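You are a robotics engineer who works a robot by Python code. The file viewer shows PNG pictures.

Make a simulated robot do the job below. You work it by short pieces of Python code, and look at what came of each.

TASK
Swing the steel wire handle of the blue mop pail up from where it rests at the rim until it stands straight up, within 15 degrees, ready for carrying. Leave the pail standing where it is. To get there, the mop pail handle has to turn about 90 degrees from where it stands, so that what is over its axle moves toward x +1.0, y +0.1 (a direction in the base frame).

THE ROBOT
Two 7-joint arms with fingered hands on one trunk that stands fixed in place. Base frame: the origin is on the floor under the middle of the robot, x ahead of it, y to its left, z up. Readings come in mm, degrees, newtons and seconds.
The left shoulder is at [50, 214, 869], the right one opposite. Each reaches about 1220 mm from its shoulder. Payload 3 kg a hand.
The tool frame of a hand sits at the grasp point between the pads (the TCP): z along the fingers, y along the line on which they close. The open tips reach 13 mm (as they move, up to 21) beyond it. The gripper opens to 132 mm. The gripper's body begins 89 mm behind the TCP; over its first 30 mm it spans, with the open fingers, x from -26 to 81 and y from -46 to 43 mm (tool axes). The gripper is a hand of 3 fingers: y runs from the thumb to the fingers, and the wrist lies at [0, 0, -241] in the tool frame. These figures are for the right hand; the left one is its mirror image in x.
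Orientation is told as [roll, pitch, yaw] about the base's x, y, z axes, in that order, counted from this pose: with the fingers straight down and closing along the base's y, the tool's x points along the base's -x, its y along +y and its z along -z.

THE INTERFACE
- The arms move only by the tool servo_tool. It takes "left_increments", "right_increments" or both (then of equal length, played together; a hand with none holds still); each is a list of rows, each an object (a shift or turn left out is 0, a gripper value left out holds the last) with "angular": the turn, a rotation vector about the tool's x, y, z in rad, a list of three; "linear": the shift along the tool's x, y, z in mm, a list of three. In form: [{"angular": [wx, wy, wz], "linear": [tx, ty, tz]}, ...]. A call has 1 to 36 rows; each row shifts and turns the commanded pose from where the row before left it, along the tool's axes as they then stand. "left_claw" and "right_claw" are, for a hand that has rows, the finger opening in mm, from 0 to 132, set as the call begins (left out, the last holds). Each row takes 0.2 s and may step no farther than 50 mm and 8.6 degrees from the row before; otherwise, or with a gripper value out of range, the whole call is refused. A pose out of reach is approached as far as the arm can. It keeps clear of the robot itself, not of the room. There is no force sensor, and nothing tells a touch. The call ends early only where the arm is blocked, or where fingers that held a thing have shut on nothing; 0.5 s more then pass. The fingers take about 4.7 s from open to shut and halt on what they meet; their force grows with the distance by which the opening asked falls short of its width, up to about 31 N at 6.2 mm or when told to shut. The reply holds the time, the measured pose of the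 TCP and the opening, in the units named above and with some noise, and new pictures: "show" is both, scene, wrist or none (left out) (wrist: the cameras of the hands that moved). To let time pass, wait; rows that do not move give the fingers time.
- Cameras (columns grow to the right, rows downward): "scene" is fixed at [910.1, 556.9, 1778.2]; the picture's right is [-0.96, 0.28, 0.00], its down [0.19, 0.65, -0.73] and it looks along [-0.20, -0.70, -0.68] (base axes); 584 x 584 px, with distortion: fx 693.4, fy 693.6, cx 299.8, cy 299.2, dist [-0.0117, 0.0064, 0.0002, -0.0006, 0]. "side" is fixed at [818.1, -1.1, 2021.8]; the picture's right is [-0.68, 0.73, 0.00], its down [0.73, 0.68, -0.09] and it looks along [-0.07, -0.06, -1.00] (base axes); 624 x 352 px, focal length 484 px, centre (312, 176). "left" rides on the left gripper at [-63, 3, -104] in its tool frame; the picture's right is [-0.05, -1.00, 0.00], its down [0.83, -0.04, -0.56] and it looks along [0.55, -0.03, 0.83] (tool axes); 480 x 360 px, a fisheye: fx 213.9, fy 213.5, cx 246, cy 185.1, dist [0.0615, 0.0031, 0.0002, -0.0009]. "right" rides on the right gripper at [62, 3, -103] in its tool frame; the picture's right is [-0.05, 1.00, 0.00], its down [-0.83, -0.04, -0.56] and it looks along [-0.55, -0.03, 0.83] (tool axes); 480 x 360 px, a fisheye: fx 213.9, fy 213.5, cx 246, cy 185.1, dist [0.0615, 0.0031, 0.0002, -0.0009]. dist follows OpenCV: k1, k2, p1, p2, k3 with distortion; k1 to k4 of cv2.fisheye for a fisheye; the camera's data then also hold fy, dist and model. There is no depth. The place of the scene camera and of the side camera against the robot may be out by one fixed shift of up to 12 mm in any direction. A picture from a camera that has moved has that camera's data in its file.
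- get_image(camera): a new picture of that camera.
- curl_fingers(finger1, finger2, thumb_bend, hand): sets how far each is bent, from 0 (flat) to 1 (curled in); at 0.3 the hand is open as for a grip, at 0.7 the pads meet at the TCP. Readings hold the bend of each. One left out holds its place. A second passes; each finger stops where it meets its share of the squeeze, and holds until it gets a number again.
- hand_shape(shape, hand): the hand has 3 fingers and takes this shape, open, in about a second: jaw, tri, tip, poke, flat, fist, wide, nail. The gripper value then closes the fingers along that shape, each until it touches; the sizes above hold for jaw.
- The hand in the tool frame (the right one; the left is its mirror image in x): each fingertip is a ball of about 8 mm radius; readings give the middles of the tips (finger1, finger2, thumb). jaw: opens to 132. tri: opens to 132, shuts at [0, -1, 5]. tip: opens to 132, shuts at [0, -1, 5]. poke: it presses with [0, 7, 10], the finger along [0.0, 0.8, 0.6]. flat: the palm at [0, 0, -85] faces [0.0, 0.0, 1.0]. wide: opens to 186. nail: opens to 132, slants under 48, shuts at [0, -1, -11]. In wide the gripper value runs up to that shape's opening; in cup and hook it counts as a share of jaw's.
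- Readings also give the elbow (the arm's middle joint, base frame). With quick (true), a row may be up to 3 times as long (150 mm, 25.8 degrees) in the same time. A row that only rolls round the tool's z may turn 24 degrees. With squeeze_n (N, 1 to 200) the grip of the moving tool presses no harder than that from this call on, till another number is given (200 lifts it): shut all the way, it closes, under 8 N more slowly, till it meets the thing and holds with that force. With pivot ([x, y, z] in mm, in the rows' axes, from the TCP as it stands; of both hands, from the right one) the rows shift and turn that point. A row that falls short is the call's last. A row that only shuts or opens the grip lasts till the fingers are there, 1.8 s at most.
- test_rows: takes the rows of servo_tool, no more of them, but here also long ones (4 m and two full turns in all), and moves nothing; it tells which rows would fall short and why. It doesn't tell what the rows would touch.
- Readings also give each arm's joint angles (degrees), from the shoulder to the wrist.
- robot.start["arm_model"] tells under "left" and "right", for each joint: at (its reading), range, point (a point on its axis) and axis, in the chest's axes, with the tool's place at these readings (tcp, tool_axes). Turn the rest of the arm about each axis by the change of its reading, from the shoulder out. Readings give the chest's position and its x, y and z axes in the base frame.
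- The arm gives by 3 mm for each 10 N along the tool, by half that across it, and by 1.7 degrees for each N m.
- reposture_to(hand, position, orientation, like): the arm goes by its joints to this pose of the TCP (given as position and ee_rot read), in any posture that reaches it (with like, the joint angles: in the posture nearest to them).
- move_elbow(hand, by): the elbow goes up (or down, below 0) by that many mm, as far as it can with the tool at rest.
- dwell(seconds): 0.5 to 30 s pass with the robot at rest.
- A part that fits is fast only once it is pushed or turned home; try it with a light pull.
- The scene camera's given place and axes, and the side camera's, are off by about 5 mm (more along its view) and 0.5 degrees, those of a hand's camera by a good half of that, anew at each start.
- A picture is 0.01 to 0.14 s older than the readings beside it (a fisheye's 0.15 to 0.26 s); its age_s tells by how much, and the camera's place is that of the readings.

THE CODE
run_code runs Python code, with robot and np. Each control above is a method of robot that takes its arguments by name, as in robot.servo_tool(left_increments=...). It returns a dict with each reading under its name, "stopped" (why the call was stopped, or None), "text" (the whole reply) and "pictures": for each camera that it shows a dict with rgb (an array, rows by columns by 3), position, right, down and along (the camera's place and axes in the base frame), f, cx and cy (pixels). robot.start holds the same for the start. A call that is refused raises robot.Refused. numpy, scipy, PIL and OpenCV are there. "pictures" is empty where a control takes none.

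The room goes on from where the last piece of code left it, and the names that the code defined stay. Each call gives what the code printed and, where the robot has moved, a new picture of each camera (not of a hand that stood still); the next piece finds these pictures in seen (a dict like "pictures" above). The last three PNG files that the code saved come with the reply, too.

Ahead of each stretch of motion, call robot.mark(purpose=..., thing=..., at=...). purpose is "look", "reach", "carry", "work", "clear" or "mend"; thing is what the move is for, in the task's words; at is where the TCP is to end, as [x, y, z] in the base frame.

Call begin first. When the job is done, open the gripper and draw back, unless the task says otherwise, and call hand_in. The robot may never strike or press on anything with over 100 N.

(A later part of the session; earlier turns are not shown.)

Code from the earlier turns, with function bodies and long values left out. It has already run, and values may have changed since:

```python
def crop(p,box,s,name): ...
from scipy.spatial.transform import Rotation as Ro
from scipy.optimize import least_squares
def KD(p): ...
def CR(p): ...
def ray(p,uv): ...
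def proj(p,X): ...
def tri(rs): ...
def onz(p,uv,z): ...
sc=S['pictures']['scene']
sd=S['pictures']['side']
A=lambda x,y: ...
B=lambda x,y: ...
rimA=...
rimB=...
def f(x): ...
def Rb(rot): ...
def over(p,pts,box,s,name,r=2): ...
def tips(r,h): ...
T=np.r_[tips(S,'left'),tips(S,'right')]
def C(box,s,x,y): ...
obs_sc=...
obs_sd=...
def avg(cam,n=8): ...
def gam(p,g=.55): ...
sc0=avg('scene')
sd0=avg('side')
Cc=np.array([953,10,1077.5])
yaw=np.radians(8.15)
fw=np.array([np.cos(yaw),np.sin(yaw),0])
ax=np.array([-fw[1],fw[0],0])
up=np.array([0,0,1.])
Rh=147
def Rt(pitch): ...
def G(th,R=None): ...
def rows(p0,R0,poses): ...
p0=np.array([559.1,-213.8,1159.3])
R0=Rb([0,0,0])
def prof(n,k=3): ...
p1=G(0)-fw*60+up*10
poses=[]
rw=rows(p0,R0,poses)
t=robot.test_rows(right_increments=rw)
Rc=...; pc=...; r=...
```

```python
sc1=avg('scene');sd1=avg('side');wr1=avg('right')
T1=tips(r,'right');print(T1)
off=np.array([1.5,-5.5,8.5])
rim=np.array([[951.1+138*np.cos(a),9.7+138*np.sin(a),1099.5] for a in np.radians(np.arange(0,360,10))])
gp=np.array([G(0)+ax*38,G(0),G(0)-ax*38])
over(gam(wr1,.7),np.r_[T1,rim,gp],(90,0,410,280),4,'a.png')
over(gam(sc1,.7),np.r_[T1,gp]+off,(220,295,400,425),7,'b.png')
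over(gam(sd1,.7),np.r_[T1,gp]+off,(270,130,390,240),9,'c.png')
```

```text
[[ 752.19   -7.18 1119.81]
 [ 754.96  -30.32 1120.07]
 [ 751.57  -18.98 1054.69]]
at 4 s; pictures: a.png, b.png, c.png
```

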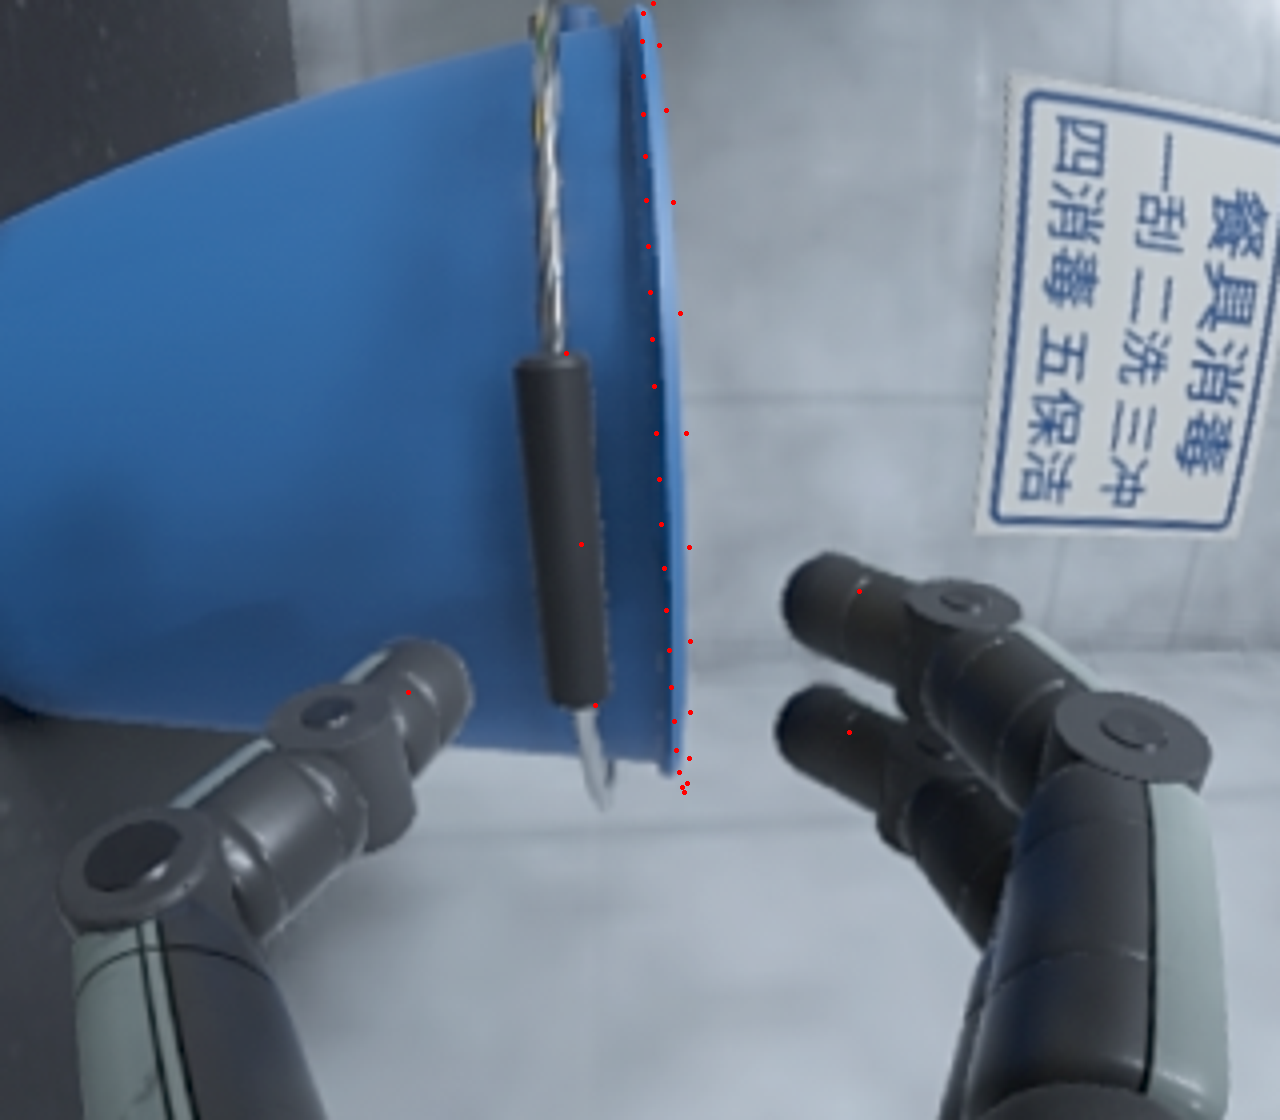

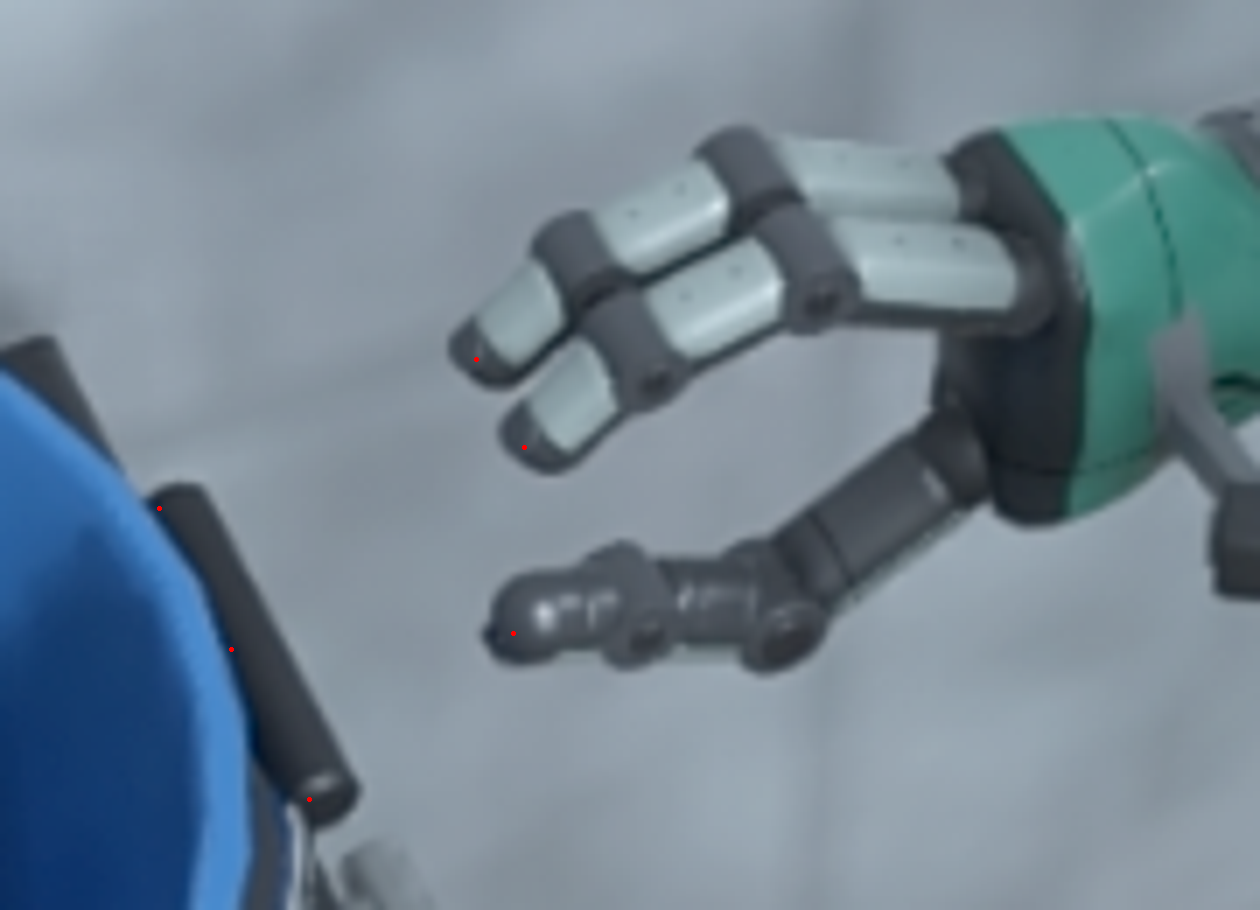

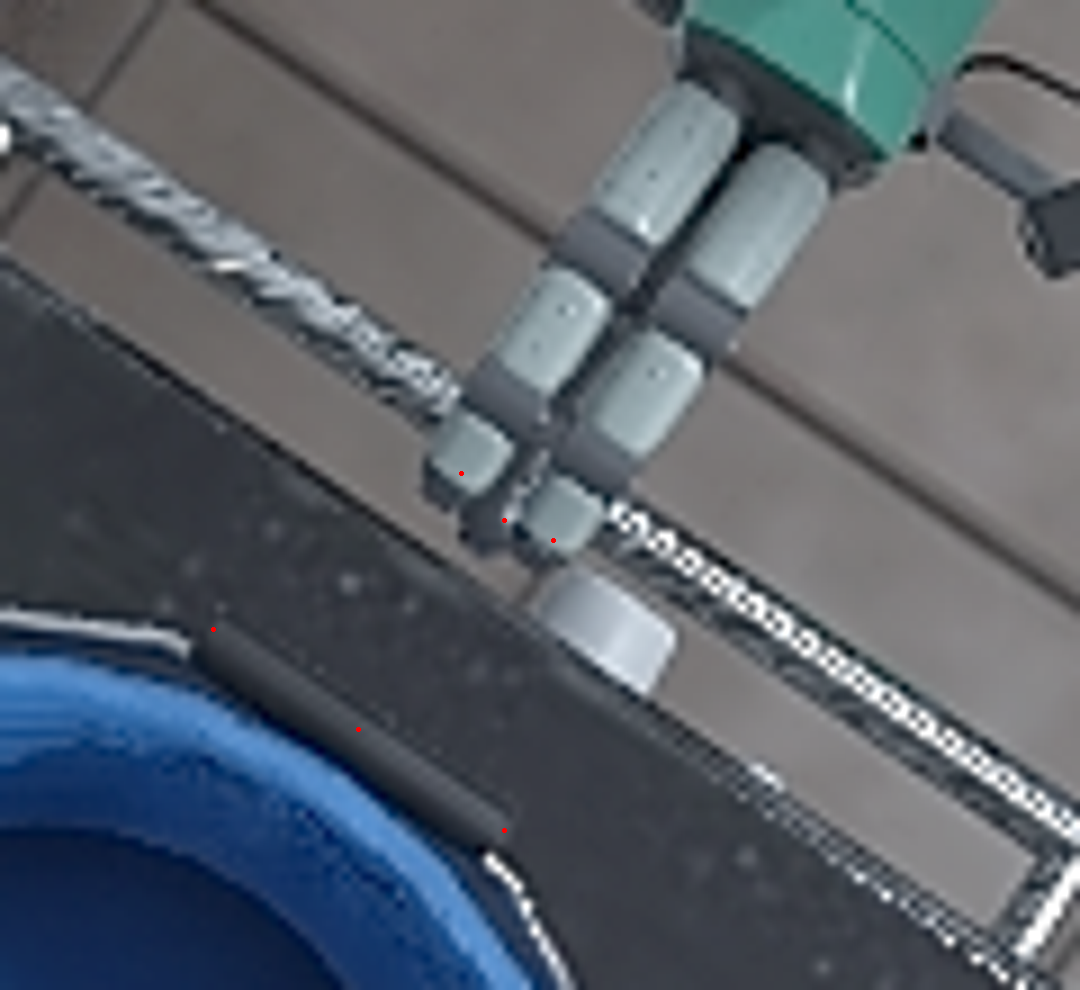

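```python
Wc=lambda x,y:C((90,0),4,x,y); Sc=lambda x,y:C((220,295),7,x,y); Dc=lambda x,y:C((270,130),9,x,y)
Rm=Rb(r['right_ee_rot']);pm=np.array(r['right_position'])
def toolx(p,uv,x,pm,Rm):
    o,d=ray(p,uv);o=Rm.T@(o-pm);d=Rm.T@d;return o+d*(x-o[0])/d[0]
for k,(uv,x) in {'th dip':((328,712),10),'th pip':((133,856),11),'th tip':((420,690),0),'f dip':((962,603),22),'f pip':((1135,732),23),'f tip':((830,600),12)}.items(): print(k,toolx(wr1,Wc(*uv),x,pm,Rm))
def adj(p,d):
    q=dict(p);M=Ro.from_rotvec(np.radians(d[3:6])).as_matrix();q['position']=p['position']+d[:3]
    for k in('right','down','along'):q[k]=M@p[k]
    return q
Ksc=[(T[i],obs_sc[i]) for i in obs_sc]+[(T1[0],Sc(538,437)),(T1[1],Sc(487,351)),(T1[2],Sc(530,620))]
Ksd=[(T[i],obs_sd[i]) for i in obs_sd]+[(T1[0],Dc(546,540)),(T1[1],Dc(455,476)),(T1[2],Dc(494,522))]
pts={'g+':(Sc(327,798),C((265,180),12,724,518),Wc(552,366)),'g-':(Sc(178,508),C((265,180),12,334,256),Wc(580,694)),
'e+':(A(680,865),B(958,897),None),'k1':(A(828,783),B(1018,768),None),'k2':(A(938,672),B(1036,620),None)}
X0=[G(0)+38*ax,G(0)-38*ax,[930,156,1077],[888,143,1077],[850,116,1077]]
def res(x):
    a=adj(sc,x[3:9]+np.r_[x[:3],0,0,0]);b=adj(sd,x[9:15]+np.r_[x[:3],0,0,0]);w=adj(wr1,x[15:21]);X=x[21:].reshape(-1,3)
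    e=[x[:3]/7,x[3:6]/4,x[6:9]/.35,x[9:12]/4,x[12:15]/.35,x[15:18]/1.5,x[18:21]/.25]
    e+=[(proj(a,P)[0]-uv)/1. for P,uv in Ksc]+[(proj(b,P)[0]-uv)/.7 for P,uv in Ksd]
    for P,ob in zip(X,pts.values()):
        for c,uv,s in zip((a,b,w),ob,(.6,.5,1.)):
            if uv is not None:e.append((proj(c,P)[0]-uv)/s)
    return np.concatenate(e)
o=least_squares(res,np.r_[np.zeros(21),np.ravel(X0)]);x=o.x;print(x[:21],o.cost);X=x[21:].reshape(-1,3);print(X)
dsc=x[3:9]+np.r_[x[:3],0,0,0];dsd=x[9:15]+np.r_[x[:3],0,0,0];a=adj(sc,dsc);b=adj(sd,dsd);w=adj(wr1,x[15:21])
em=onz(b,B(200,363),X[2,2]);print('ends',X[2],em,'mid',(em+X[2])/2,'grip',X[:2].mean(0),np.linalg.norm((em+X[2])/2-X[:2].mean(0)),np.degrees(np.arctan2(em[0]-X[2,0],X[2,1]-em[1])))
def f(x):
    return [np.hypot(*(onz(a,A(*uv),x[2]-(3 if i>10 else 0))[:2]-x[:2]))-x[3] for i,uv in enumerate(rimA)]+[np.hypot(*(onz(b,B(*uv),x[2])[:2]-x[:2]))-x[3] for uv in rimB]
oo=least_squares(f,[950,0,1100,140]);print('rim',oo.x,oo.fun)
g=X[:2].mean(0);dist=np.linalg.norm(g-w['position'])
print('dia',dist*np.linalg.norm(ray(w,Wc(531,545))[1]-ray(w,Wc(603,540))[1]))
for uv in [(531,545),(603,540),(664,540),(686,540)]:
    o_,d_=ray(w,Wc(*uv));print(uv,o_+d_*dist,o_+d_*(dist+10))
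for uv in [(500,748),(560,755),(440,745),(640,760),(672,777),(470,55),(530,42),(610,27),(640,5)]:
    o_,d_=ray(w,Wc(*uv));t=(oo.x[:2]-o_[:2])@d_[:2]/(d_[:2]@d_[:2]);P=o_+t*d_;print('wall',uv,np.hypot(*(P[:2]-oo.x[:2])),P[2])
```

```text
th dip [ 10.   -36.91 -17.48]
th pip [ 11.   -49.97 -44.9 ]
th tip [  0.   -31.61   4.21]
f dip [ 22.    36.51 -20.49]
f pip [ 23.    42.67 -48.25]
f tip [12.   27.11  2.68]
[ 3.31  5.8  -0.75  0.65  1.41 -0.32  0.3   0.01 -0.01  0.43  0.49  0.07
  0.05  0.34 -0.16 -1.08  1.41  1.09 -0.05 -0.09  0.06] 16.247248368786096
[[ 803.41   27.38 1075.68]
 [ 814.7   -46.22 1076.08]
 [ 933.52  158.47 1075.97]
 [ 890.05  145.4  1076.81]
 [ 852.21  118.33 1075.79]]
ends [ 933.52  158.47 1075.97] [ 974.62 -135.97 1075.97] mid [ 954.07   11.25 1075.97] grip [ 809.06   -9.42 1075.88] 146.48055229382433 7.945754376715585
rim [ 954.48   10.7  1098.22  139.1 ] [-0.32  0.8  -0.34  0.02 -0.8   0.7   0.26 -0.56  0.47 -0.14 -0.78 -0.55
  1.01  0.37 -0.36 -0.42  0.01 -1.36  2.3  -0.73  0.26 -0.57  0.69 -0.77
  0.26 -0.2   0.87 -0.36  0.13  0.61 -0.89  0.38]
dia 14.684617069682801
(531, 545) [ 808.3    -9.15 1068.46] [ 818.01  -11.19 1067.18]
(603, 540) [ 809.57   -9.26 1083.09] [ 819.35  -11.31 1082.64]
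(664, 540) [ 809.56   -9.89 1095.49] [ 819.34  -11.97 1095.74]
(686, 540) [ 809.35  -10.04 1099.96] [ 819.12  -12.14 1100.47]
wall (500, 748) 121.72602022625135 1038.5080146994105
wall (560, 755) 125.06128725192507 1059.5022790859607
wall (440, 745) 119.72978624700404 1016.9515837741887
wall (640, 760) 127.976342712766 1086.8531592137374
wall (672, 777) 134.2153269922535 1097.4002667794541
wall (470, 55) 122.53267372975371 1047.4745912216404
wall (530, 42) 124.51460964510525 1065.8742203419965
wall (610, 27) 127.20622514111034 1089.784155361065
wall (640, 5) 133.3545423994235 1098.8005564298649
at 4 s; pictures: none, as the robot has not moved
```

```python
Cc=np.array([954.1,11.1,1075.9]);Rh=146.5
tb=np.array([0.2,-33.1,3.3])
def sm(s): s=np.clip(s,0,1);return s*s*(3-2*s)
def pose(th):
    al=20*np.clip((th-25)/65,0,1)**1.5
    dl=np.interp(th,[0,15],[22,19]) if th<15 else 19-.52*(th-15-al)
    ph=np.radians(th+dl);ball=G(th)-15.4*(fw*np.sin(ph)+up*np.cos(ph));R=Rt(al)
    return ball-R@tb,R
for th in (0,5,10,13,16,20,25,30,45,60,75,90):
    p,R=pose(th);bl=p+R@tb-Cc;print(th,p,'ball r,z',round(-bl@fw,1),round(bl[2],1),'gap to lip',round(np.hypot(-bl@fw-136,bl[2]-21)-3-8.5,1))
p2=pose(0)[0]-up*4
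poses=[(pc+(p2-pc)*s,Rc) for s in prof(6,2)]
robot.mark(purpose='reach',thing='mop pail handle',at=p2.tolist())
r=robot.servo_tool(right_increments=rows(pc,Rc,poses));pc,Rc=poses[-1]
print(r['stopped'],r['right_position'],r['right_ee_rot'],r['right_fingertips'])
def look(r,gp):
    global s_,d_,w_
    s_=adj(avg('scene'),dsc);d_=adj(avg('side'),dsd);w_=avg('right');Tt=tips(r,'right')
    over(gam(w_,.7),np.r_[Tt,gp],(90,0,410,280),4,'a.png')
    over(gam(s_,.7),np.r_[Tt,gp],(190,305,330,435),7,'b.png')
    over(gam(d_,.7),np.r_[Tt,gp],(255,160,365,260),9,'c.png')
look(r,np.array([G(0)+ax*37,G(0),G(0)-ax*37]))
```

```text
0 [ 800.13  -11.15 1094.72] ball r,z 152.3 -14.3 gap to lip 27.3
5 [ 799.71  -11.21 1107.93] ball r,z 152.7 -1.1 gap to lip 16.2
10 [ 800.42  -11.11 1121.1 ] ball r,z 152.0 12.1 gap to lip 6.8
13 [ 801.39  -10.97 1128.95] ball r,z 151.0 20.0 gap to lip 3.5
16 [ 802.83  -10.77 1136.69] ball r,z 149.5 27.7 gap to lip 3.6
20 [ 805.54  -10.38 1146.71] ball r,z 146.8 37.7 gap to lip 8.4
25 [ 809.88   -9.76 1158.91] ball r,z 142.4 49.9 gap to lip 18.1
30 [ 815.43   -8.96 1170.73] ball r,z 137.1 61.7 gap to lip 29.2
45 [ 838.57   -5.65 1202.87] ball r,z 115.4 93.7 gap to lip 64.1
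60 [ 869.72   -1.19 1228.24] ball r,z 86.5 119.1 gap to lip 98.4
75 [ 906.75    4.12 1245.05] ball r,z 52.4 136.2 gap to lip 130.9
90 [ 947.23    9.91 1252.06] ball r,z 15.2 143.9 gap to lip 160.9
None [800.6, -11.4, 1090.7] [90.0, 0.0, -81.7] [[11.9, 32.0, 5.5], [-11.4, 32.3, 4.9], [0.2, -33.1, 3.3]]
at 6 s; pictures: scene, right, side, a.png, b.png, c.png
```

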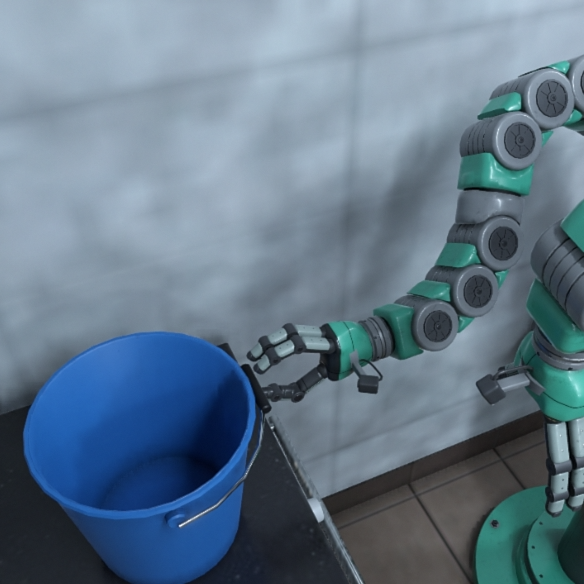

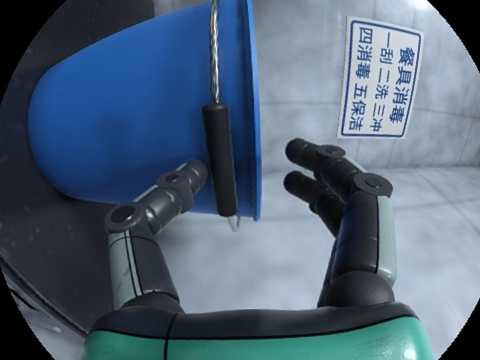

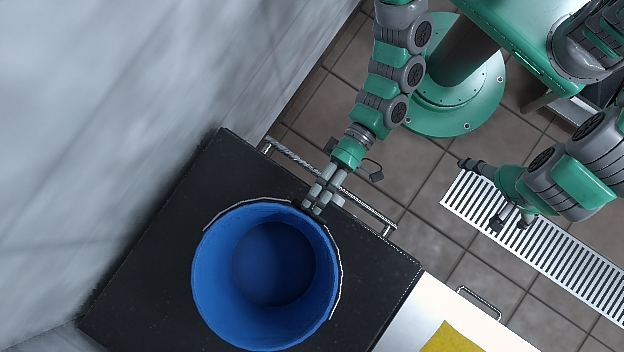

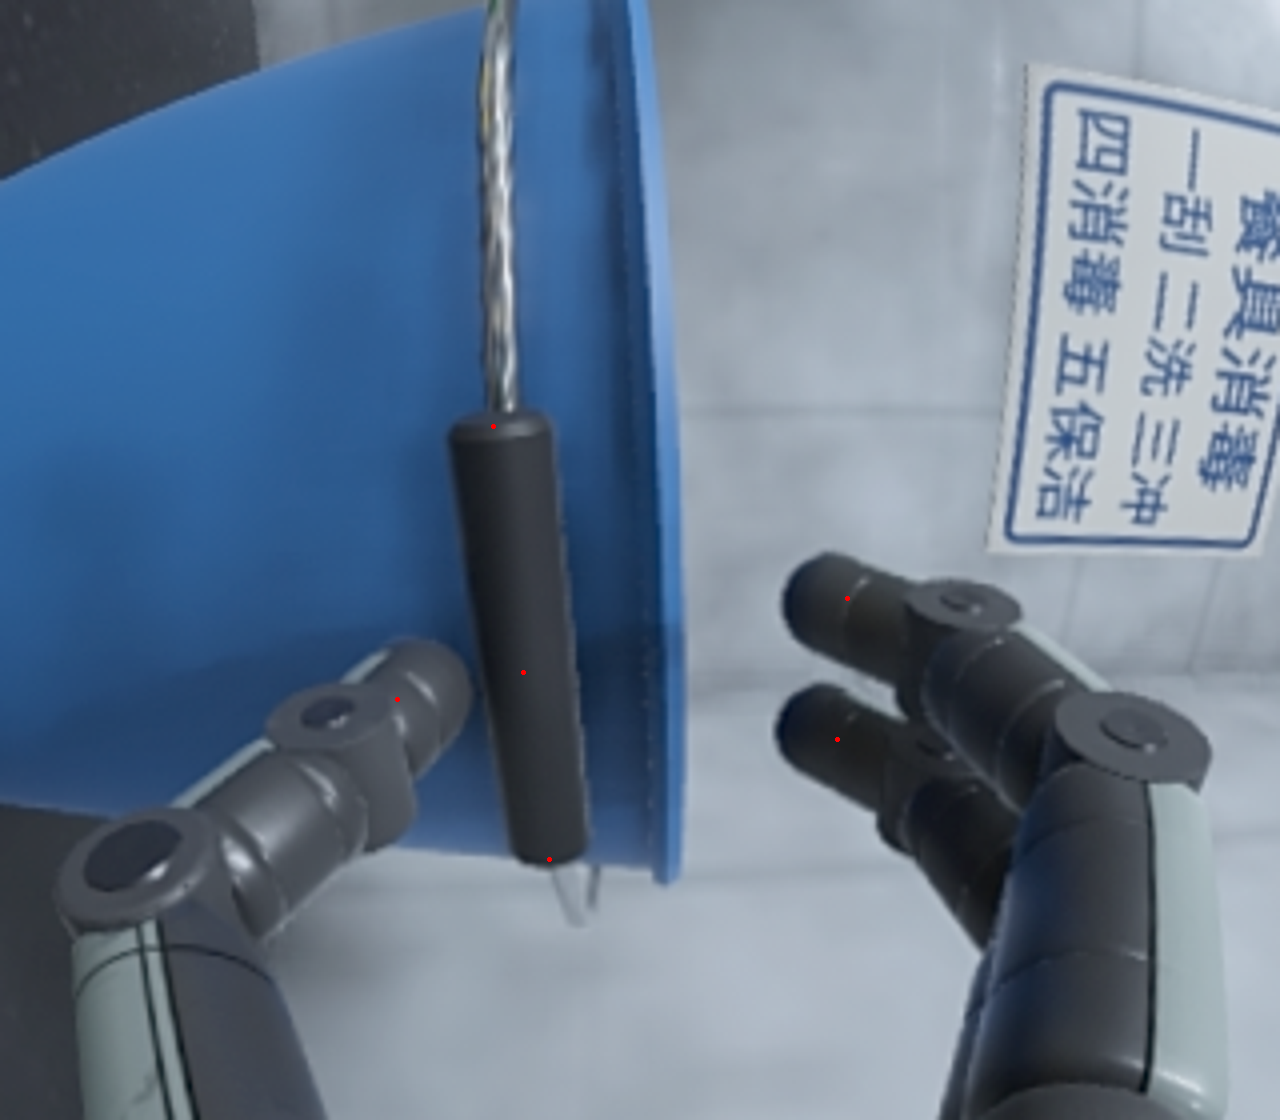

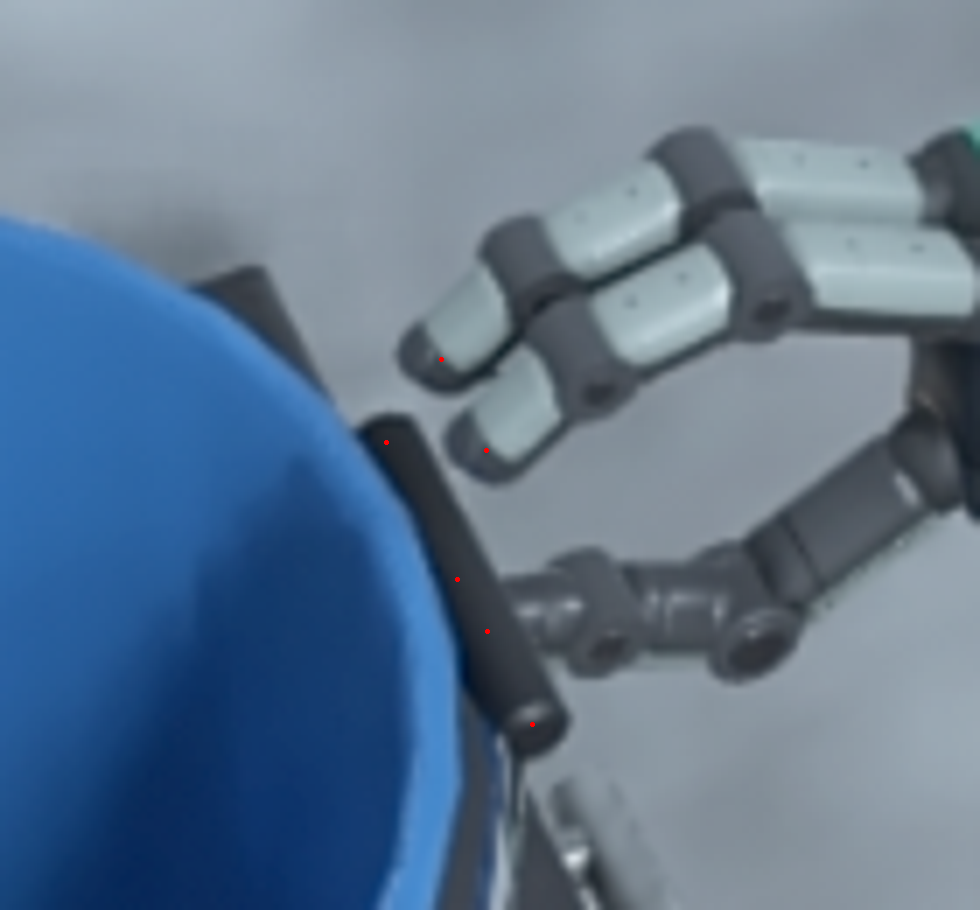

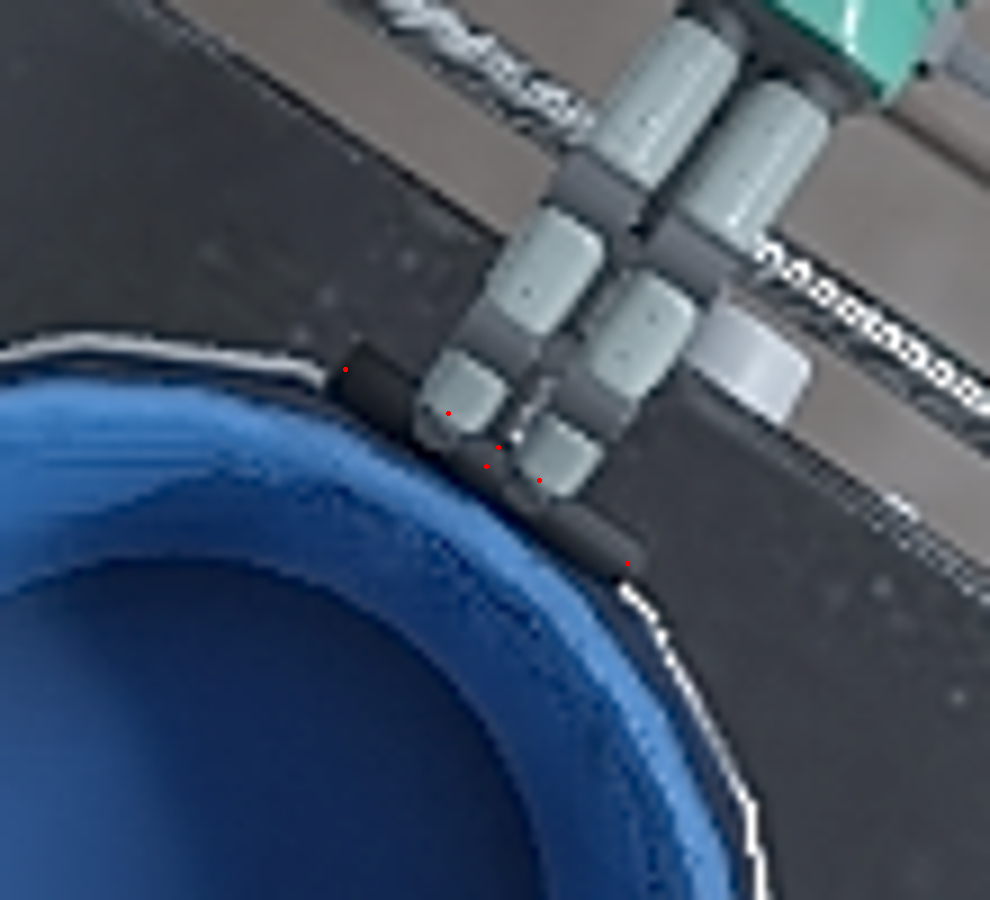

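```python
ths=[0,2.5,6,10,14,18,22.5,27,31.5,36,40,43,45]
poses=[pose(t) for t in ths]
robot.mark(purpose='work',thing='mop pail handle',at=poses[-1][0].tolist())
r=robot.servo_tool(right_increments=rows(pc,Rc,poses));pc,Rc=poses[-1]
print(r['stopped'],r['right_position'],r['right_ee_rot'],r['right_fingertips'])
def wire(th):
    t=np.radians(th);rad=-fw*np.cos(t)+up*np.sin(t)
    return np.array([Cc+ax*148.6*np.cos(a)+rad*Rh*np.sin(a) for a in np.radians([0,18,36,54,126,144,162,180])]+[G(th)+ax*37,G(th),G(th)-ax*37])
rim=np.array([[954.5+139*np.cos(a),10.7+139*np.sin(a),1098.2] for a in np.radians(np.arange(0,360,15))])
def look(r,th):
    global s_,d_,w_
    s_=adj(avg('scene'),dsc);d_=adj(avg('side'),dsd);w_=avg('right');Tt=np.r_[tips(r,'right'),wire(th),rim]
    over(gam(w_,.7),Tt,(60,0,410,300),3,'a.png')
    over(gam(s_,.7),Tt,(10,240,350,584),3,'b.png')
    over(gam(d_,.7),Tt,(170,160,370,352),5,'c.png')
look(r,45)
```

```text
None [837.5, -4.8, 1202.1] [86.5, -0.2, -81.9] [[11.9, 32.0, 5.5], [-11.4, 32.3, 4.9], [0.2, -33.1, 3.3]]
at 9 s; pictures: scene, right, side, a.png, b.png, c.png
```

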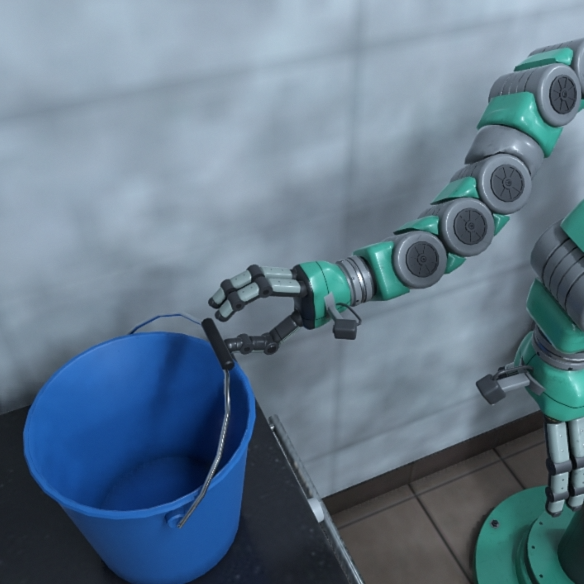

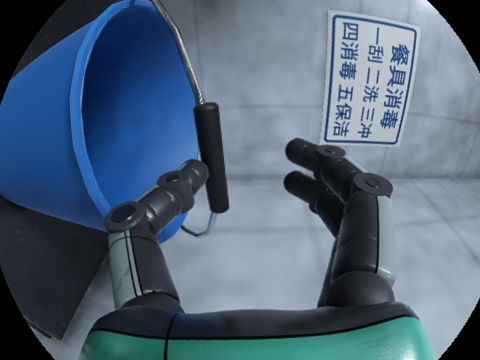

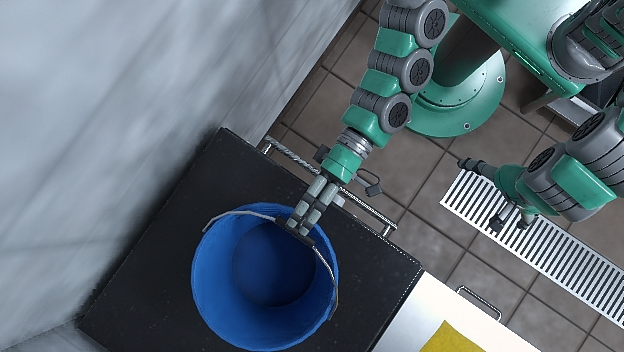

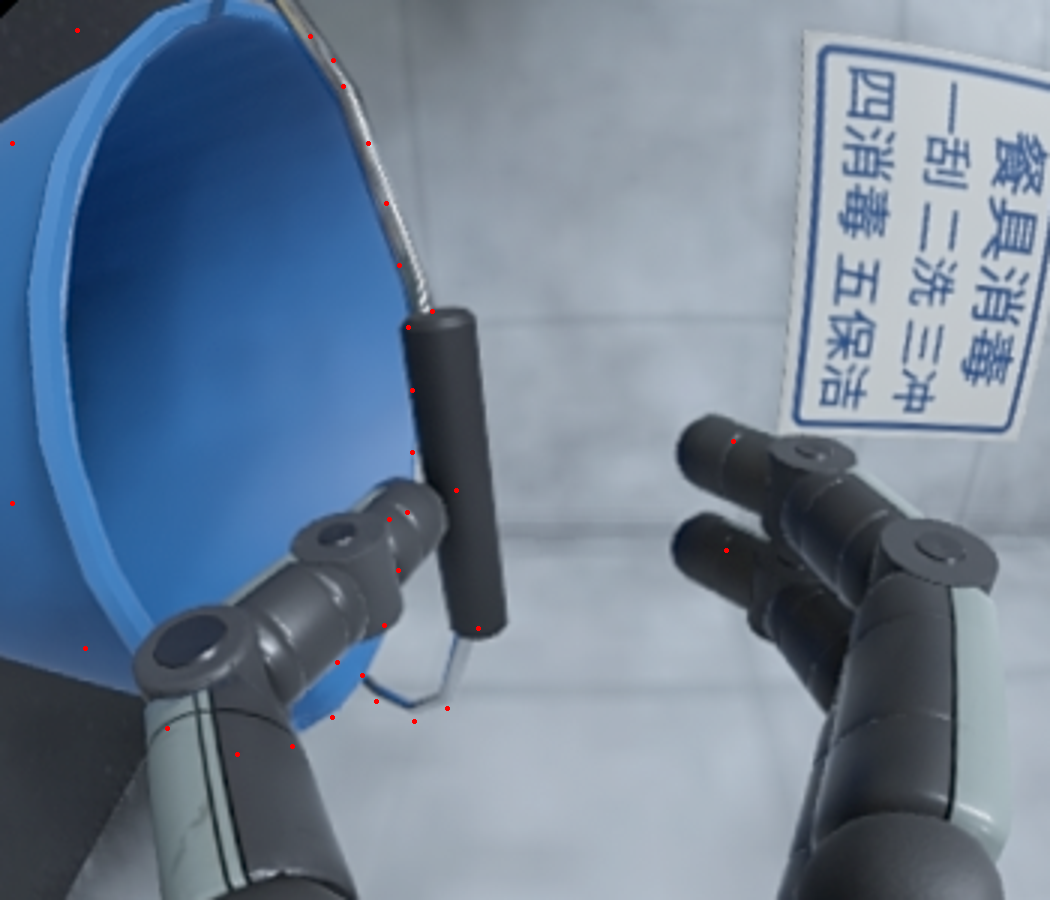

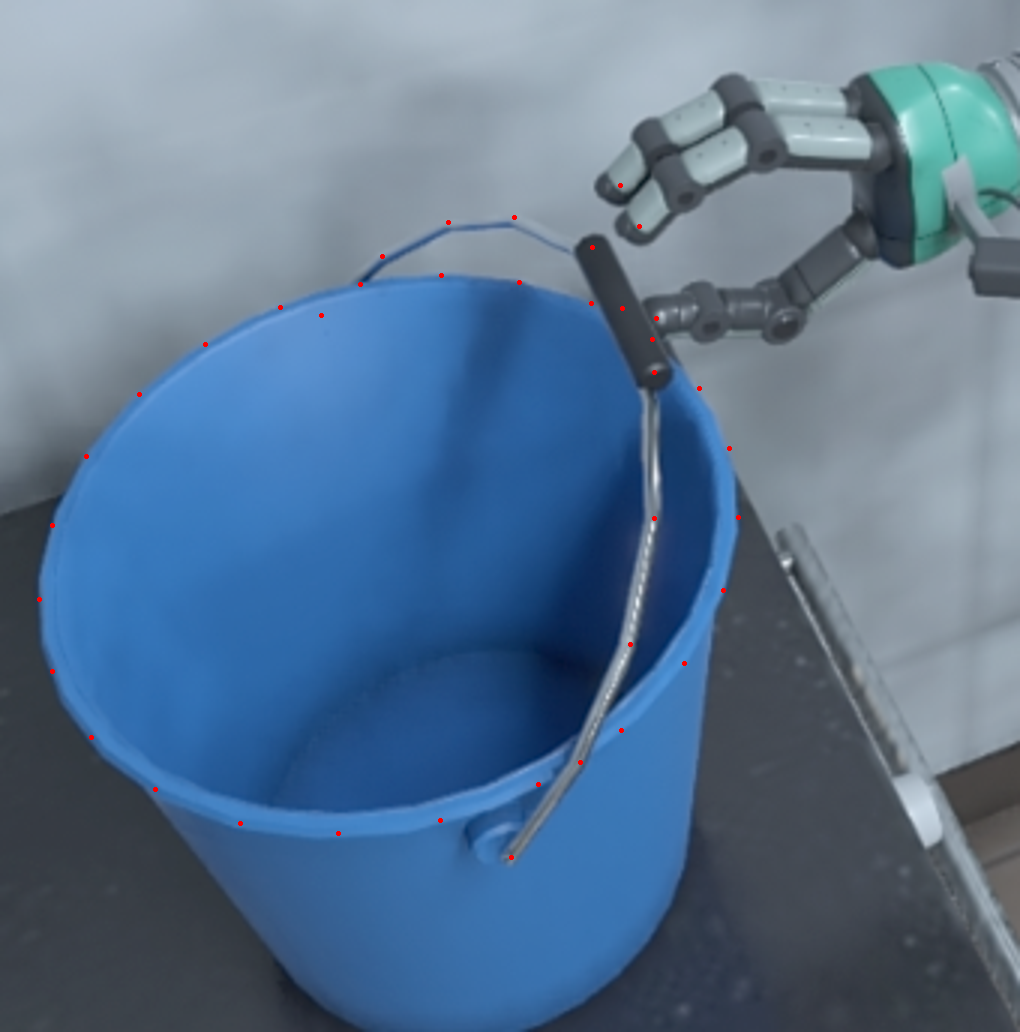

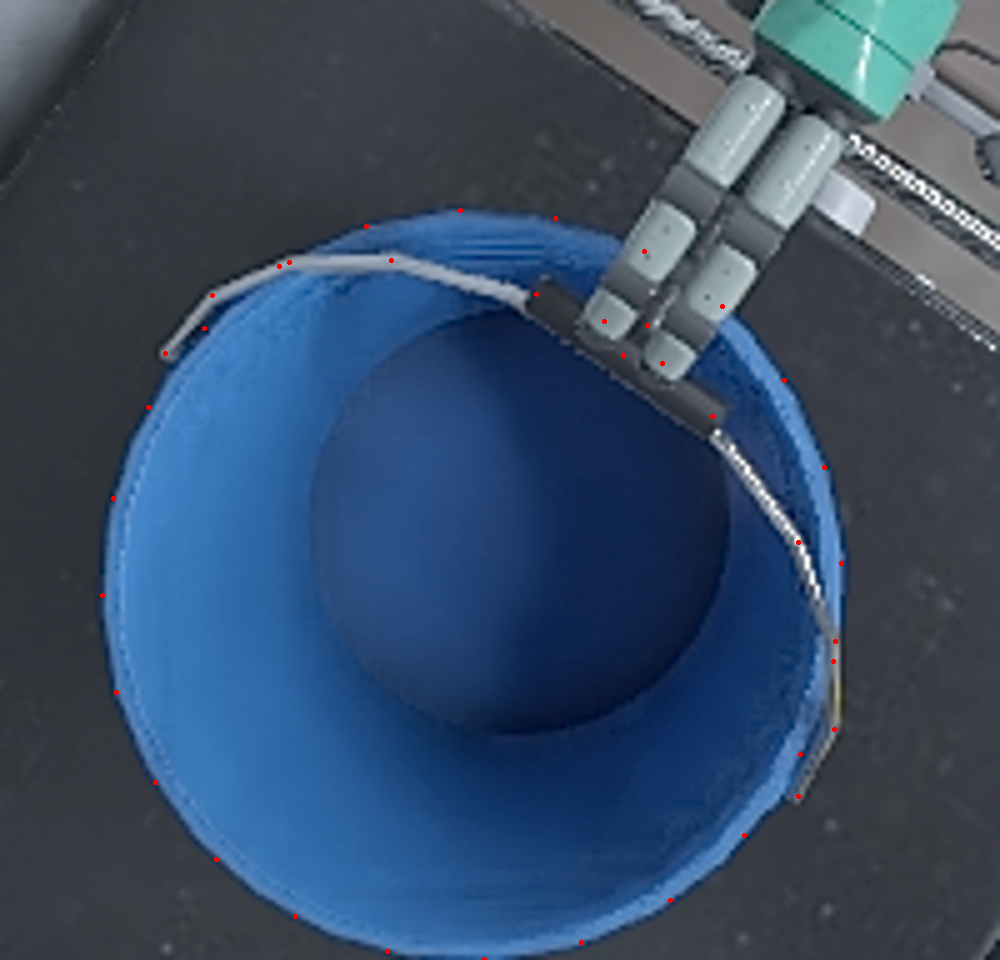

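```python
ths=[47.5,51.5,56,60.5,65,69.5,74,78,81.5,84.5,87,88.8,90]
poses=[pose(t) for t in ths]
rw=rows(pc,Rc,poses);t=robot.test_rows(right_increments=rw);print(t['text'])
if 'every row is in reach' in t['text']:
    robot.mark(purpose='work',thing='mop pail handle',at=poses[-1][0].tolist())
    r=robot.servo_tool(right_increments=rw);pc,Rc=poses[-1]
    print(r['stopped'],r['right_position'],r['right_ee_rot'],r['right_fingertips'])
    look(r,90)
```

```text
every row is in reach
right fingertips at the last pose, as now bent (base frame): [[961.0, 24.0, 1280.0], [964.0, 0.0, 1280.0], [939.0, 9.0, 1219.0]]
None [946.8, 8.9, 1250.8] [70.2, -0.2, -81.6] [[11.9, 32.0, 5.5], [-11.4, 32.3, 4.9], [0.2, -33.1, 3.3]]
at 13 s; pictures: scene, right, side, a.png, b.png, c.png
```

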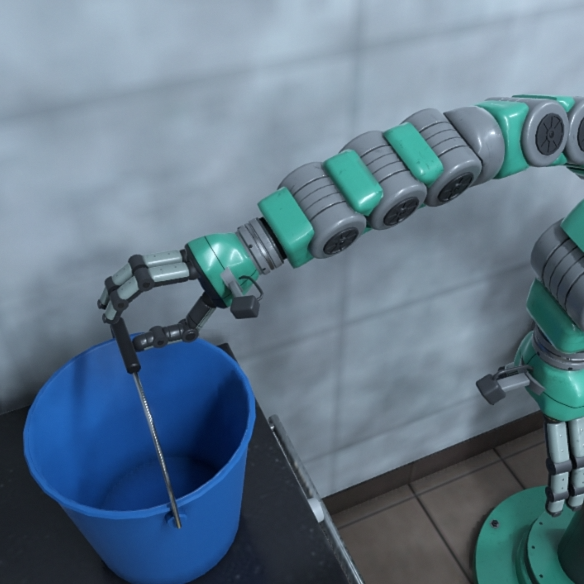

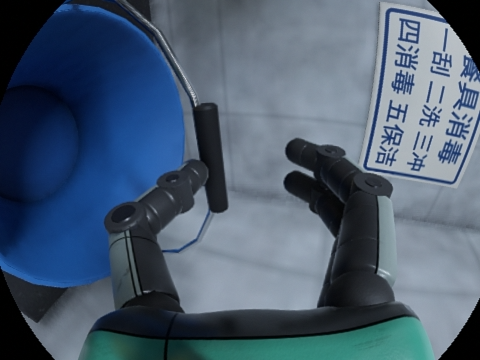

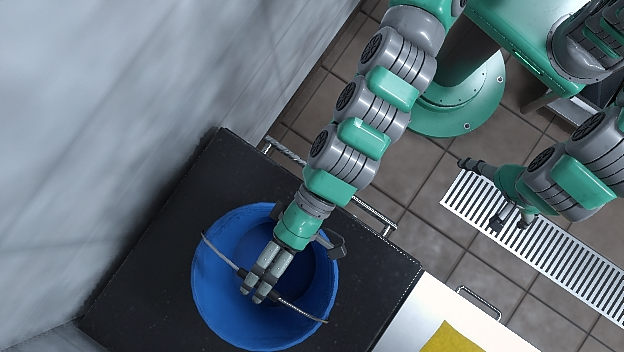

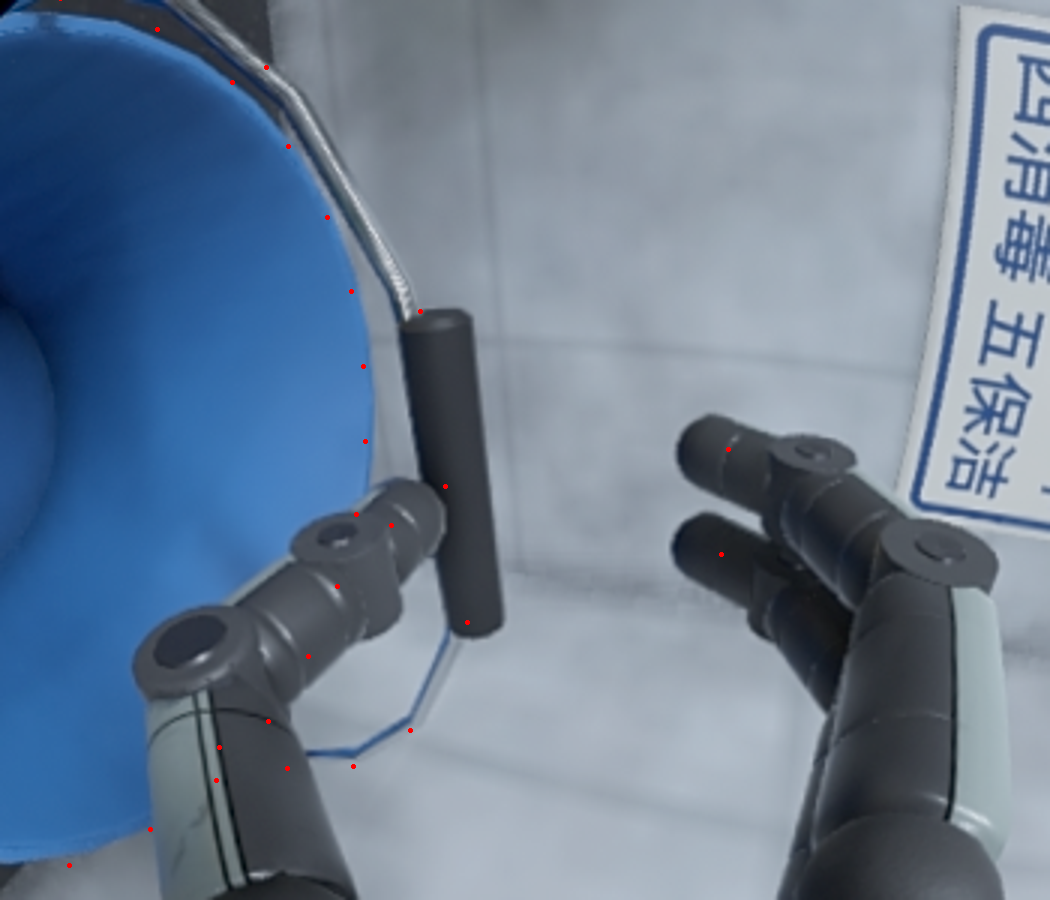

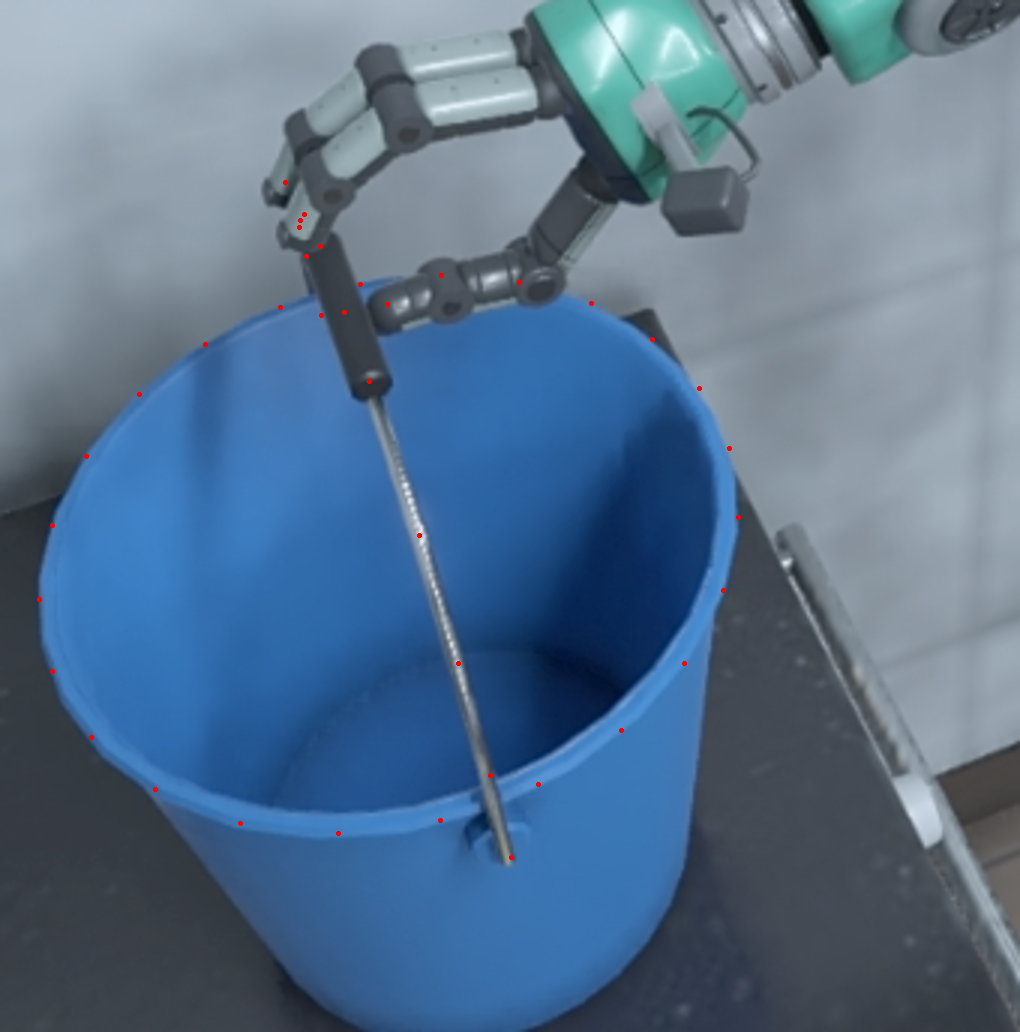

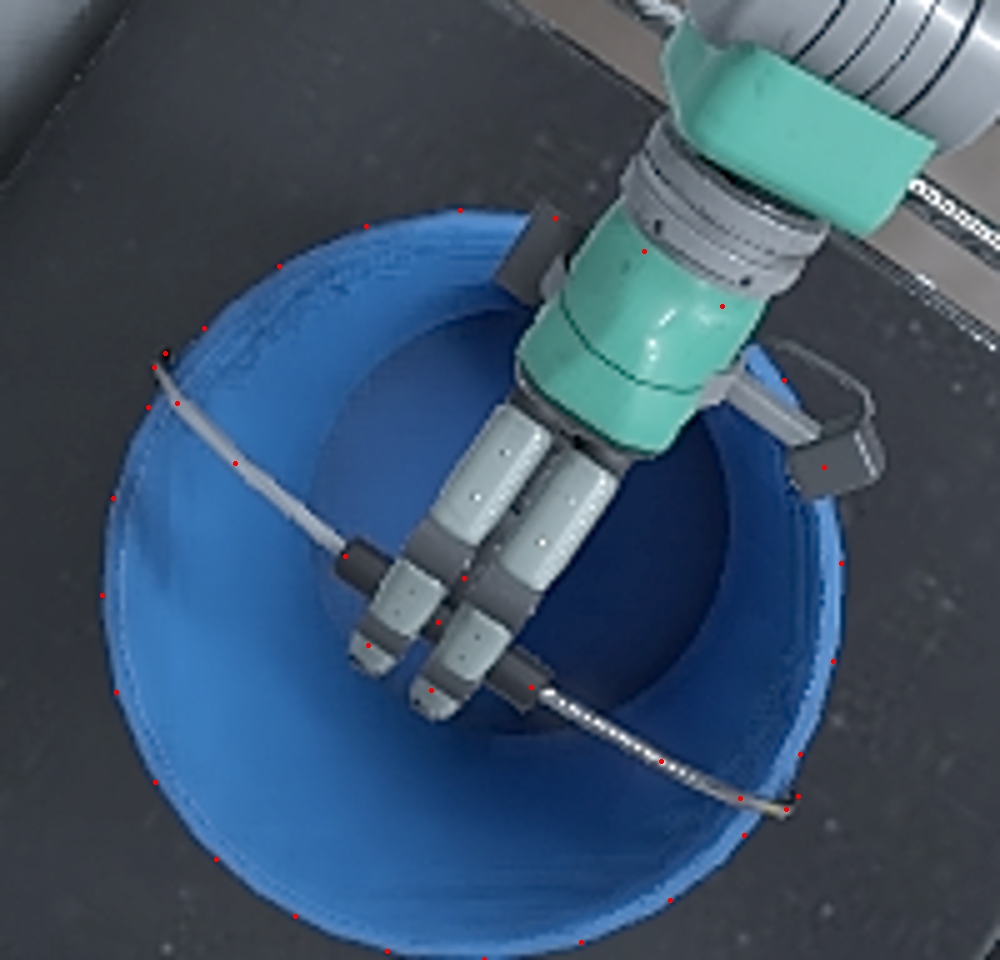

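```python
p3=pc-fw*190+up*10
poses=[(pc+(p3-pc)*s,Rc) for s in prof(13,3)]
rw=rows(pc,Rc,poses);t=robot.test_rows(right_increments=rw);print(t['text'])
if 'every row is in reach' in t['text']:
    robot.mark(purpose='clear',thing='mop pail handle',at=p3.tolist())
    r=robot.servo_tool(right_increments=rw,right_claw=132);pc,Rc=poses[-1]
    print(r['stopped'],r['right_position'],r['right_ee_rot'],r['right_gripper_width'])
    look(r,90)
```

```text
every row is in reach
right fingertips at the last pose, as now bent (base frame): [[773.0, -3.0, 1289.0], [776.0, -27.0, 1289.0], [752.0, -18.0, 1229.0]]
None [759.1, -16.3, 1261.0] [70.1, 0.1, -82.0] 131.3
at 16 s; pictures: scene, right, side, a.png, b.png, c.png
```

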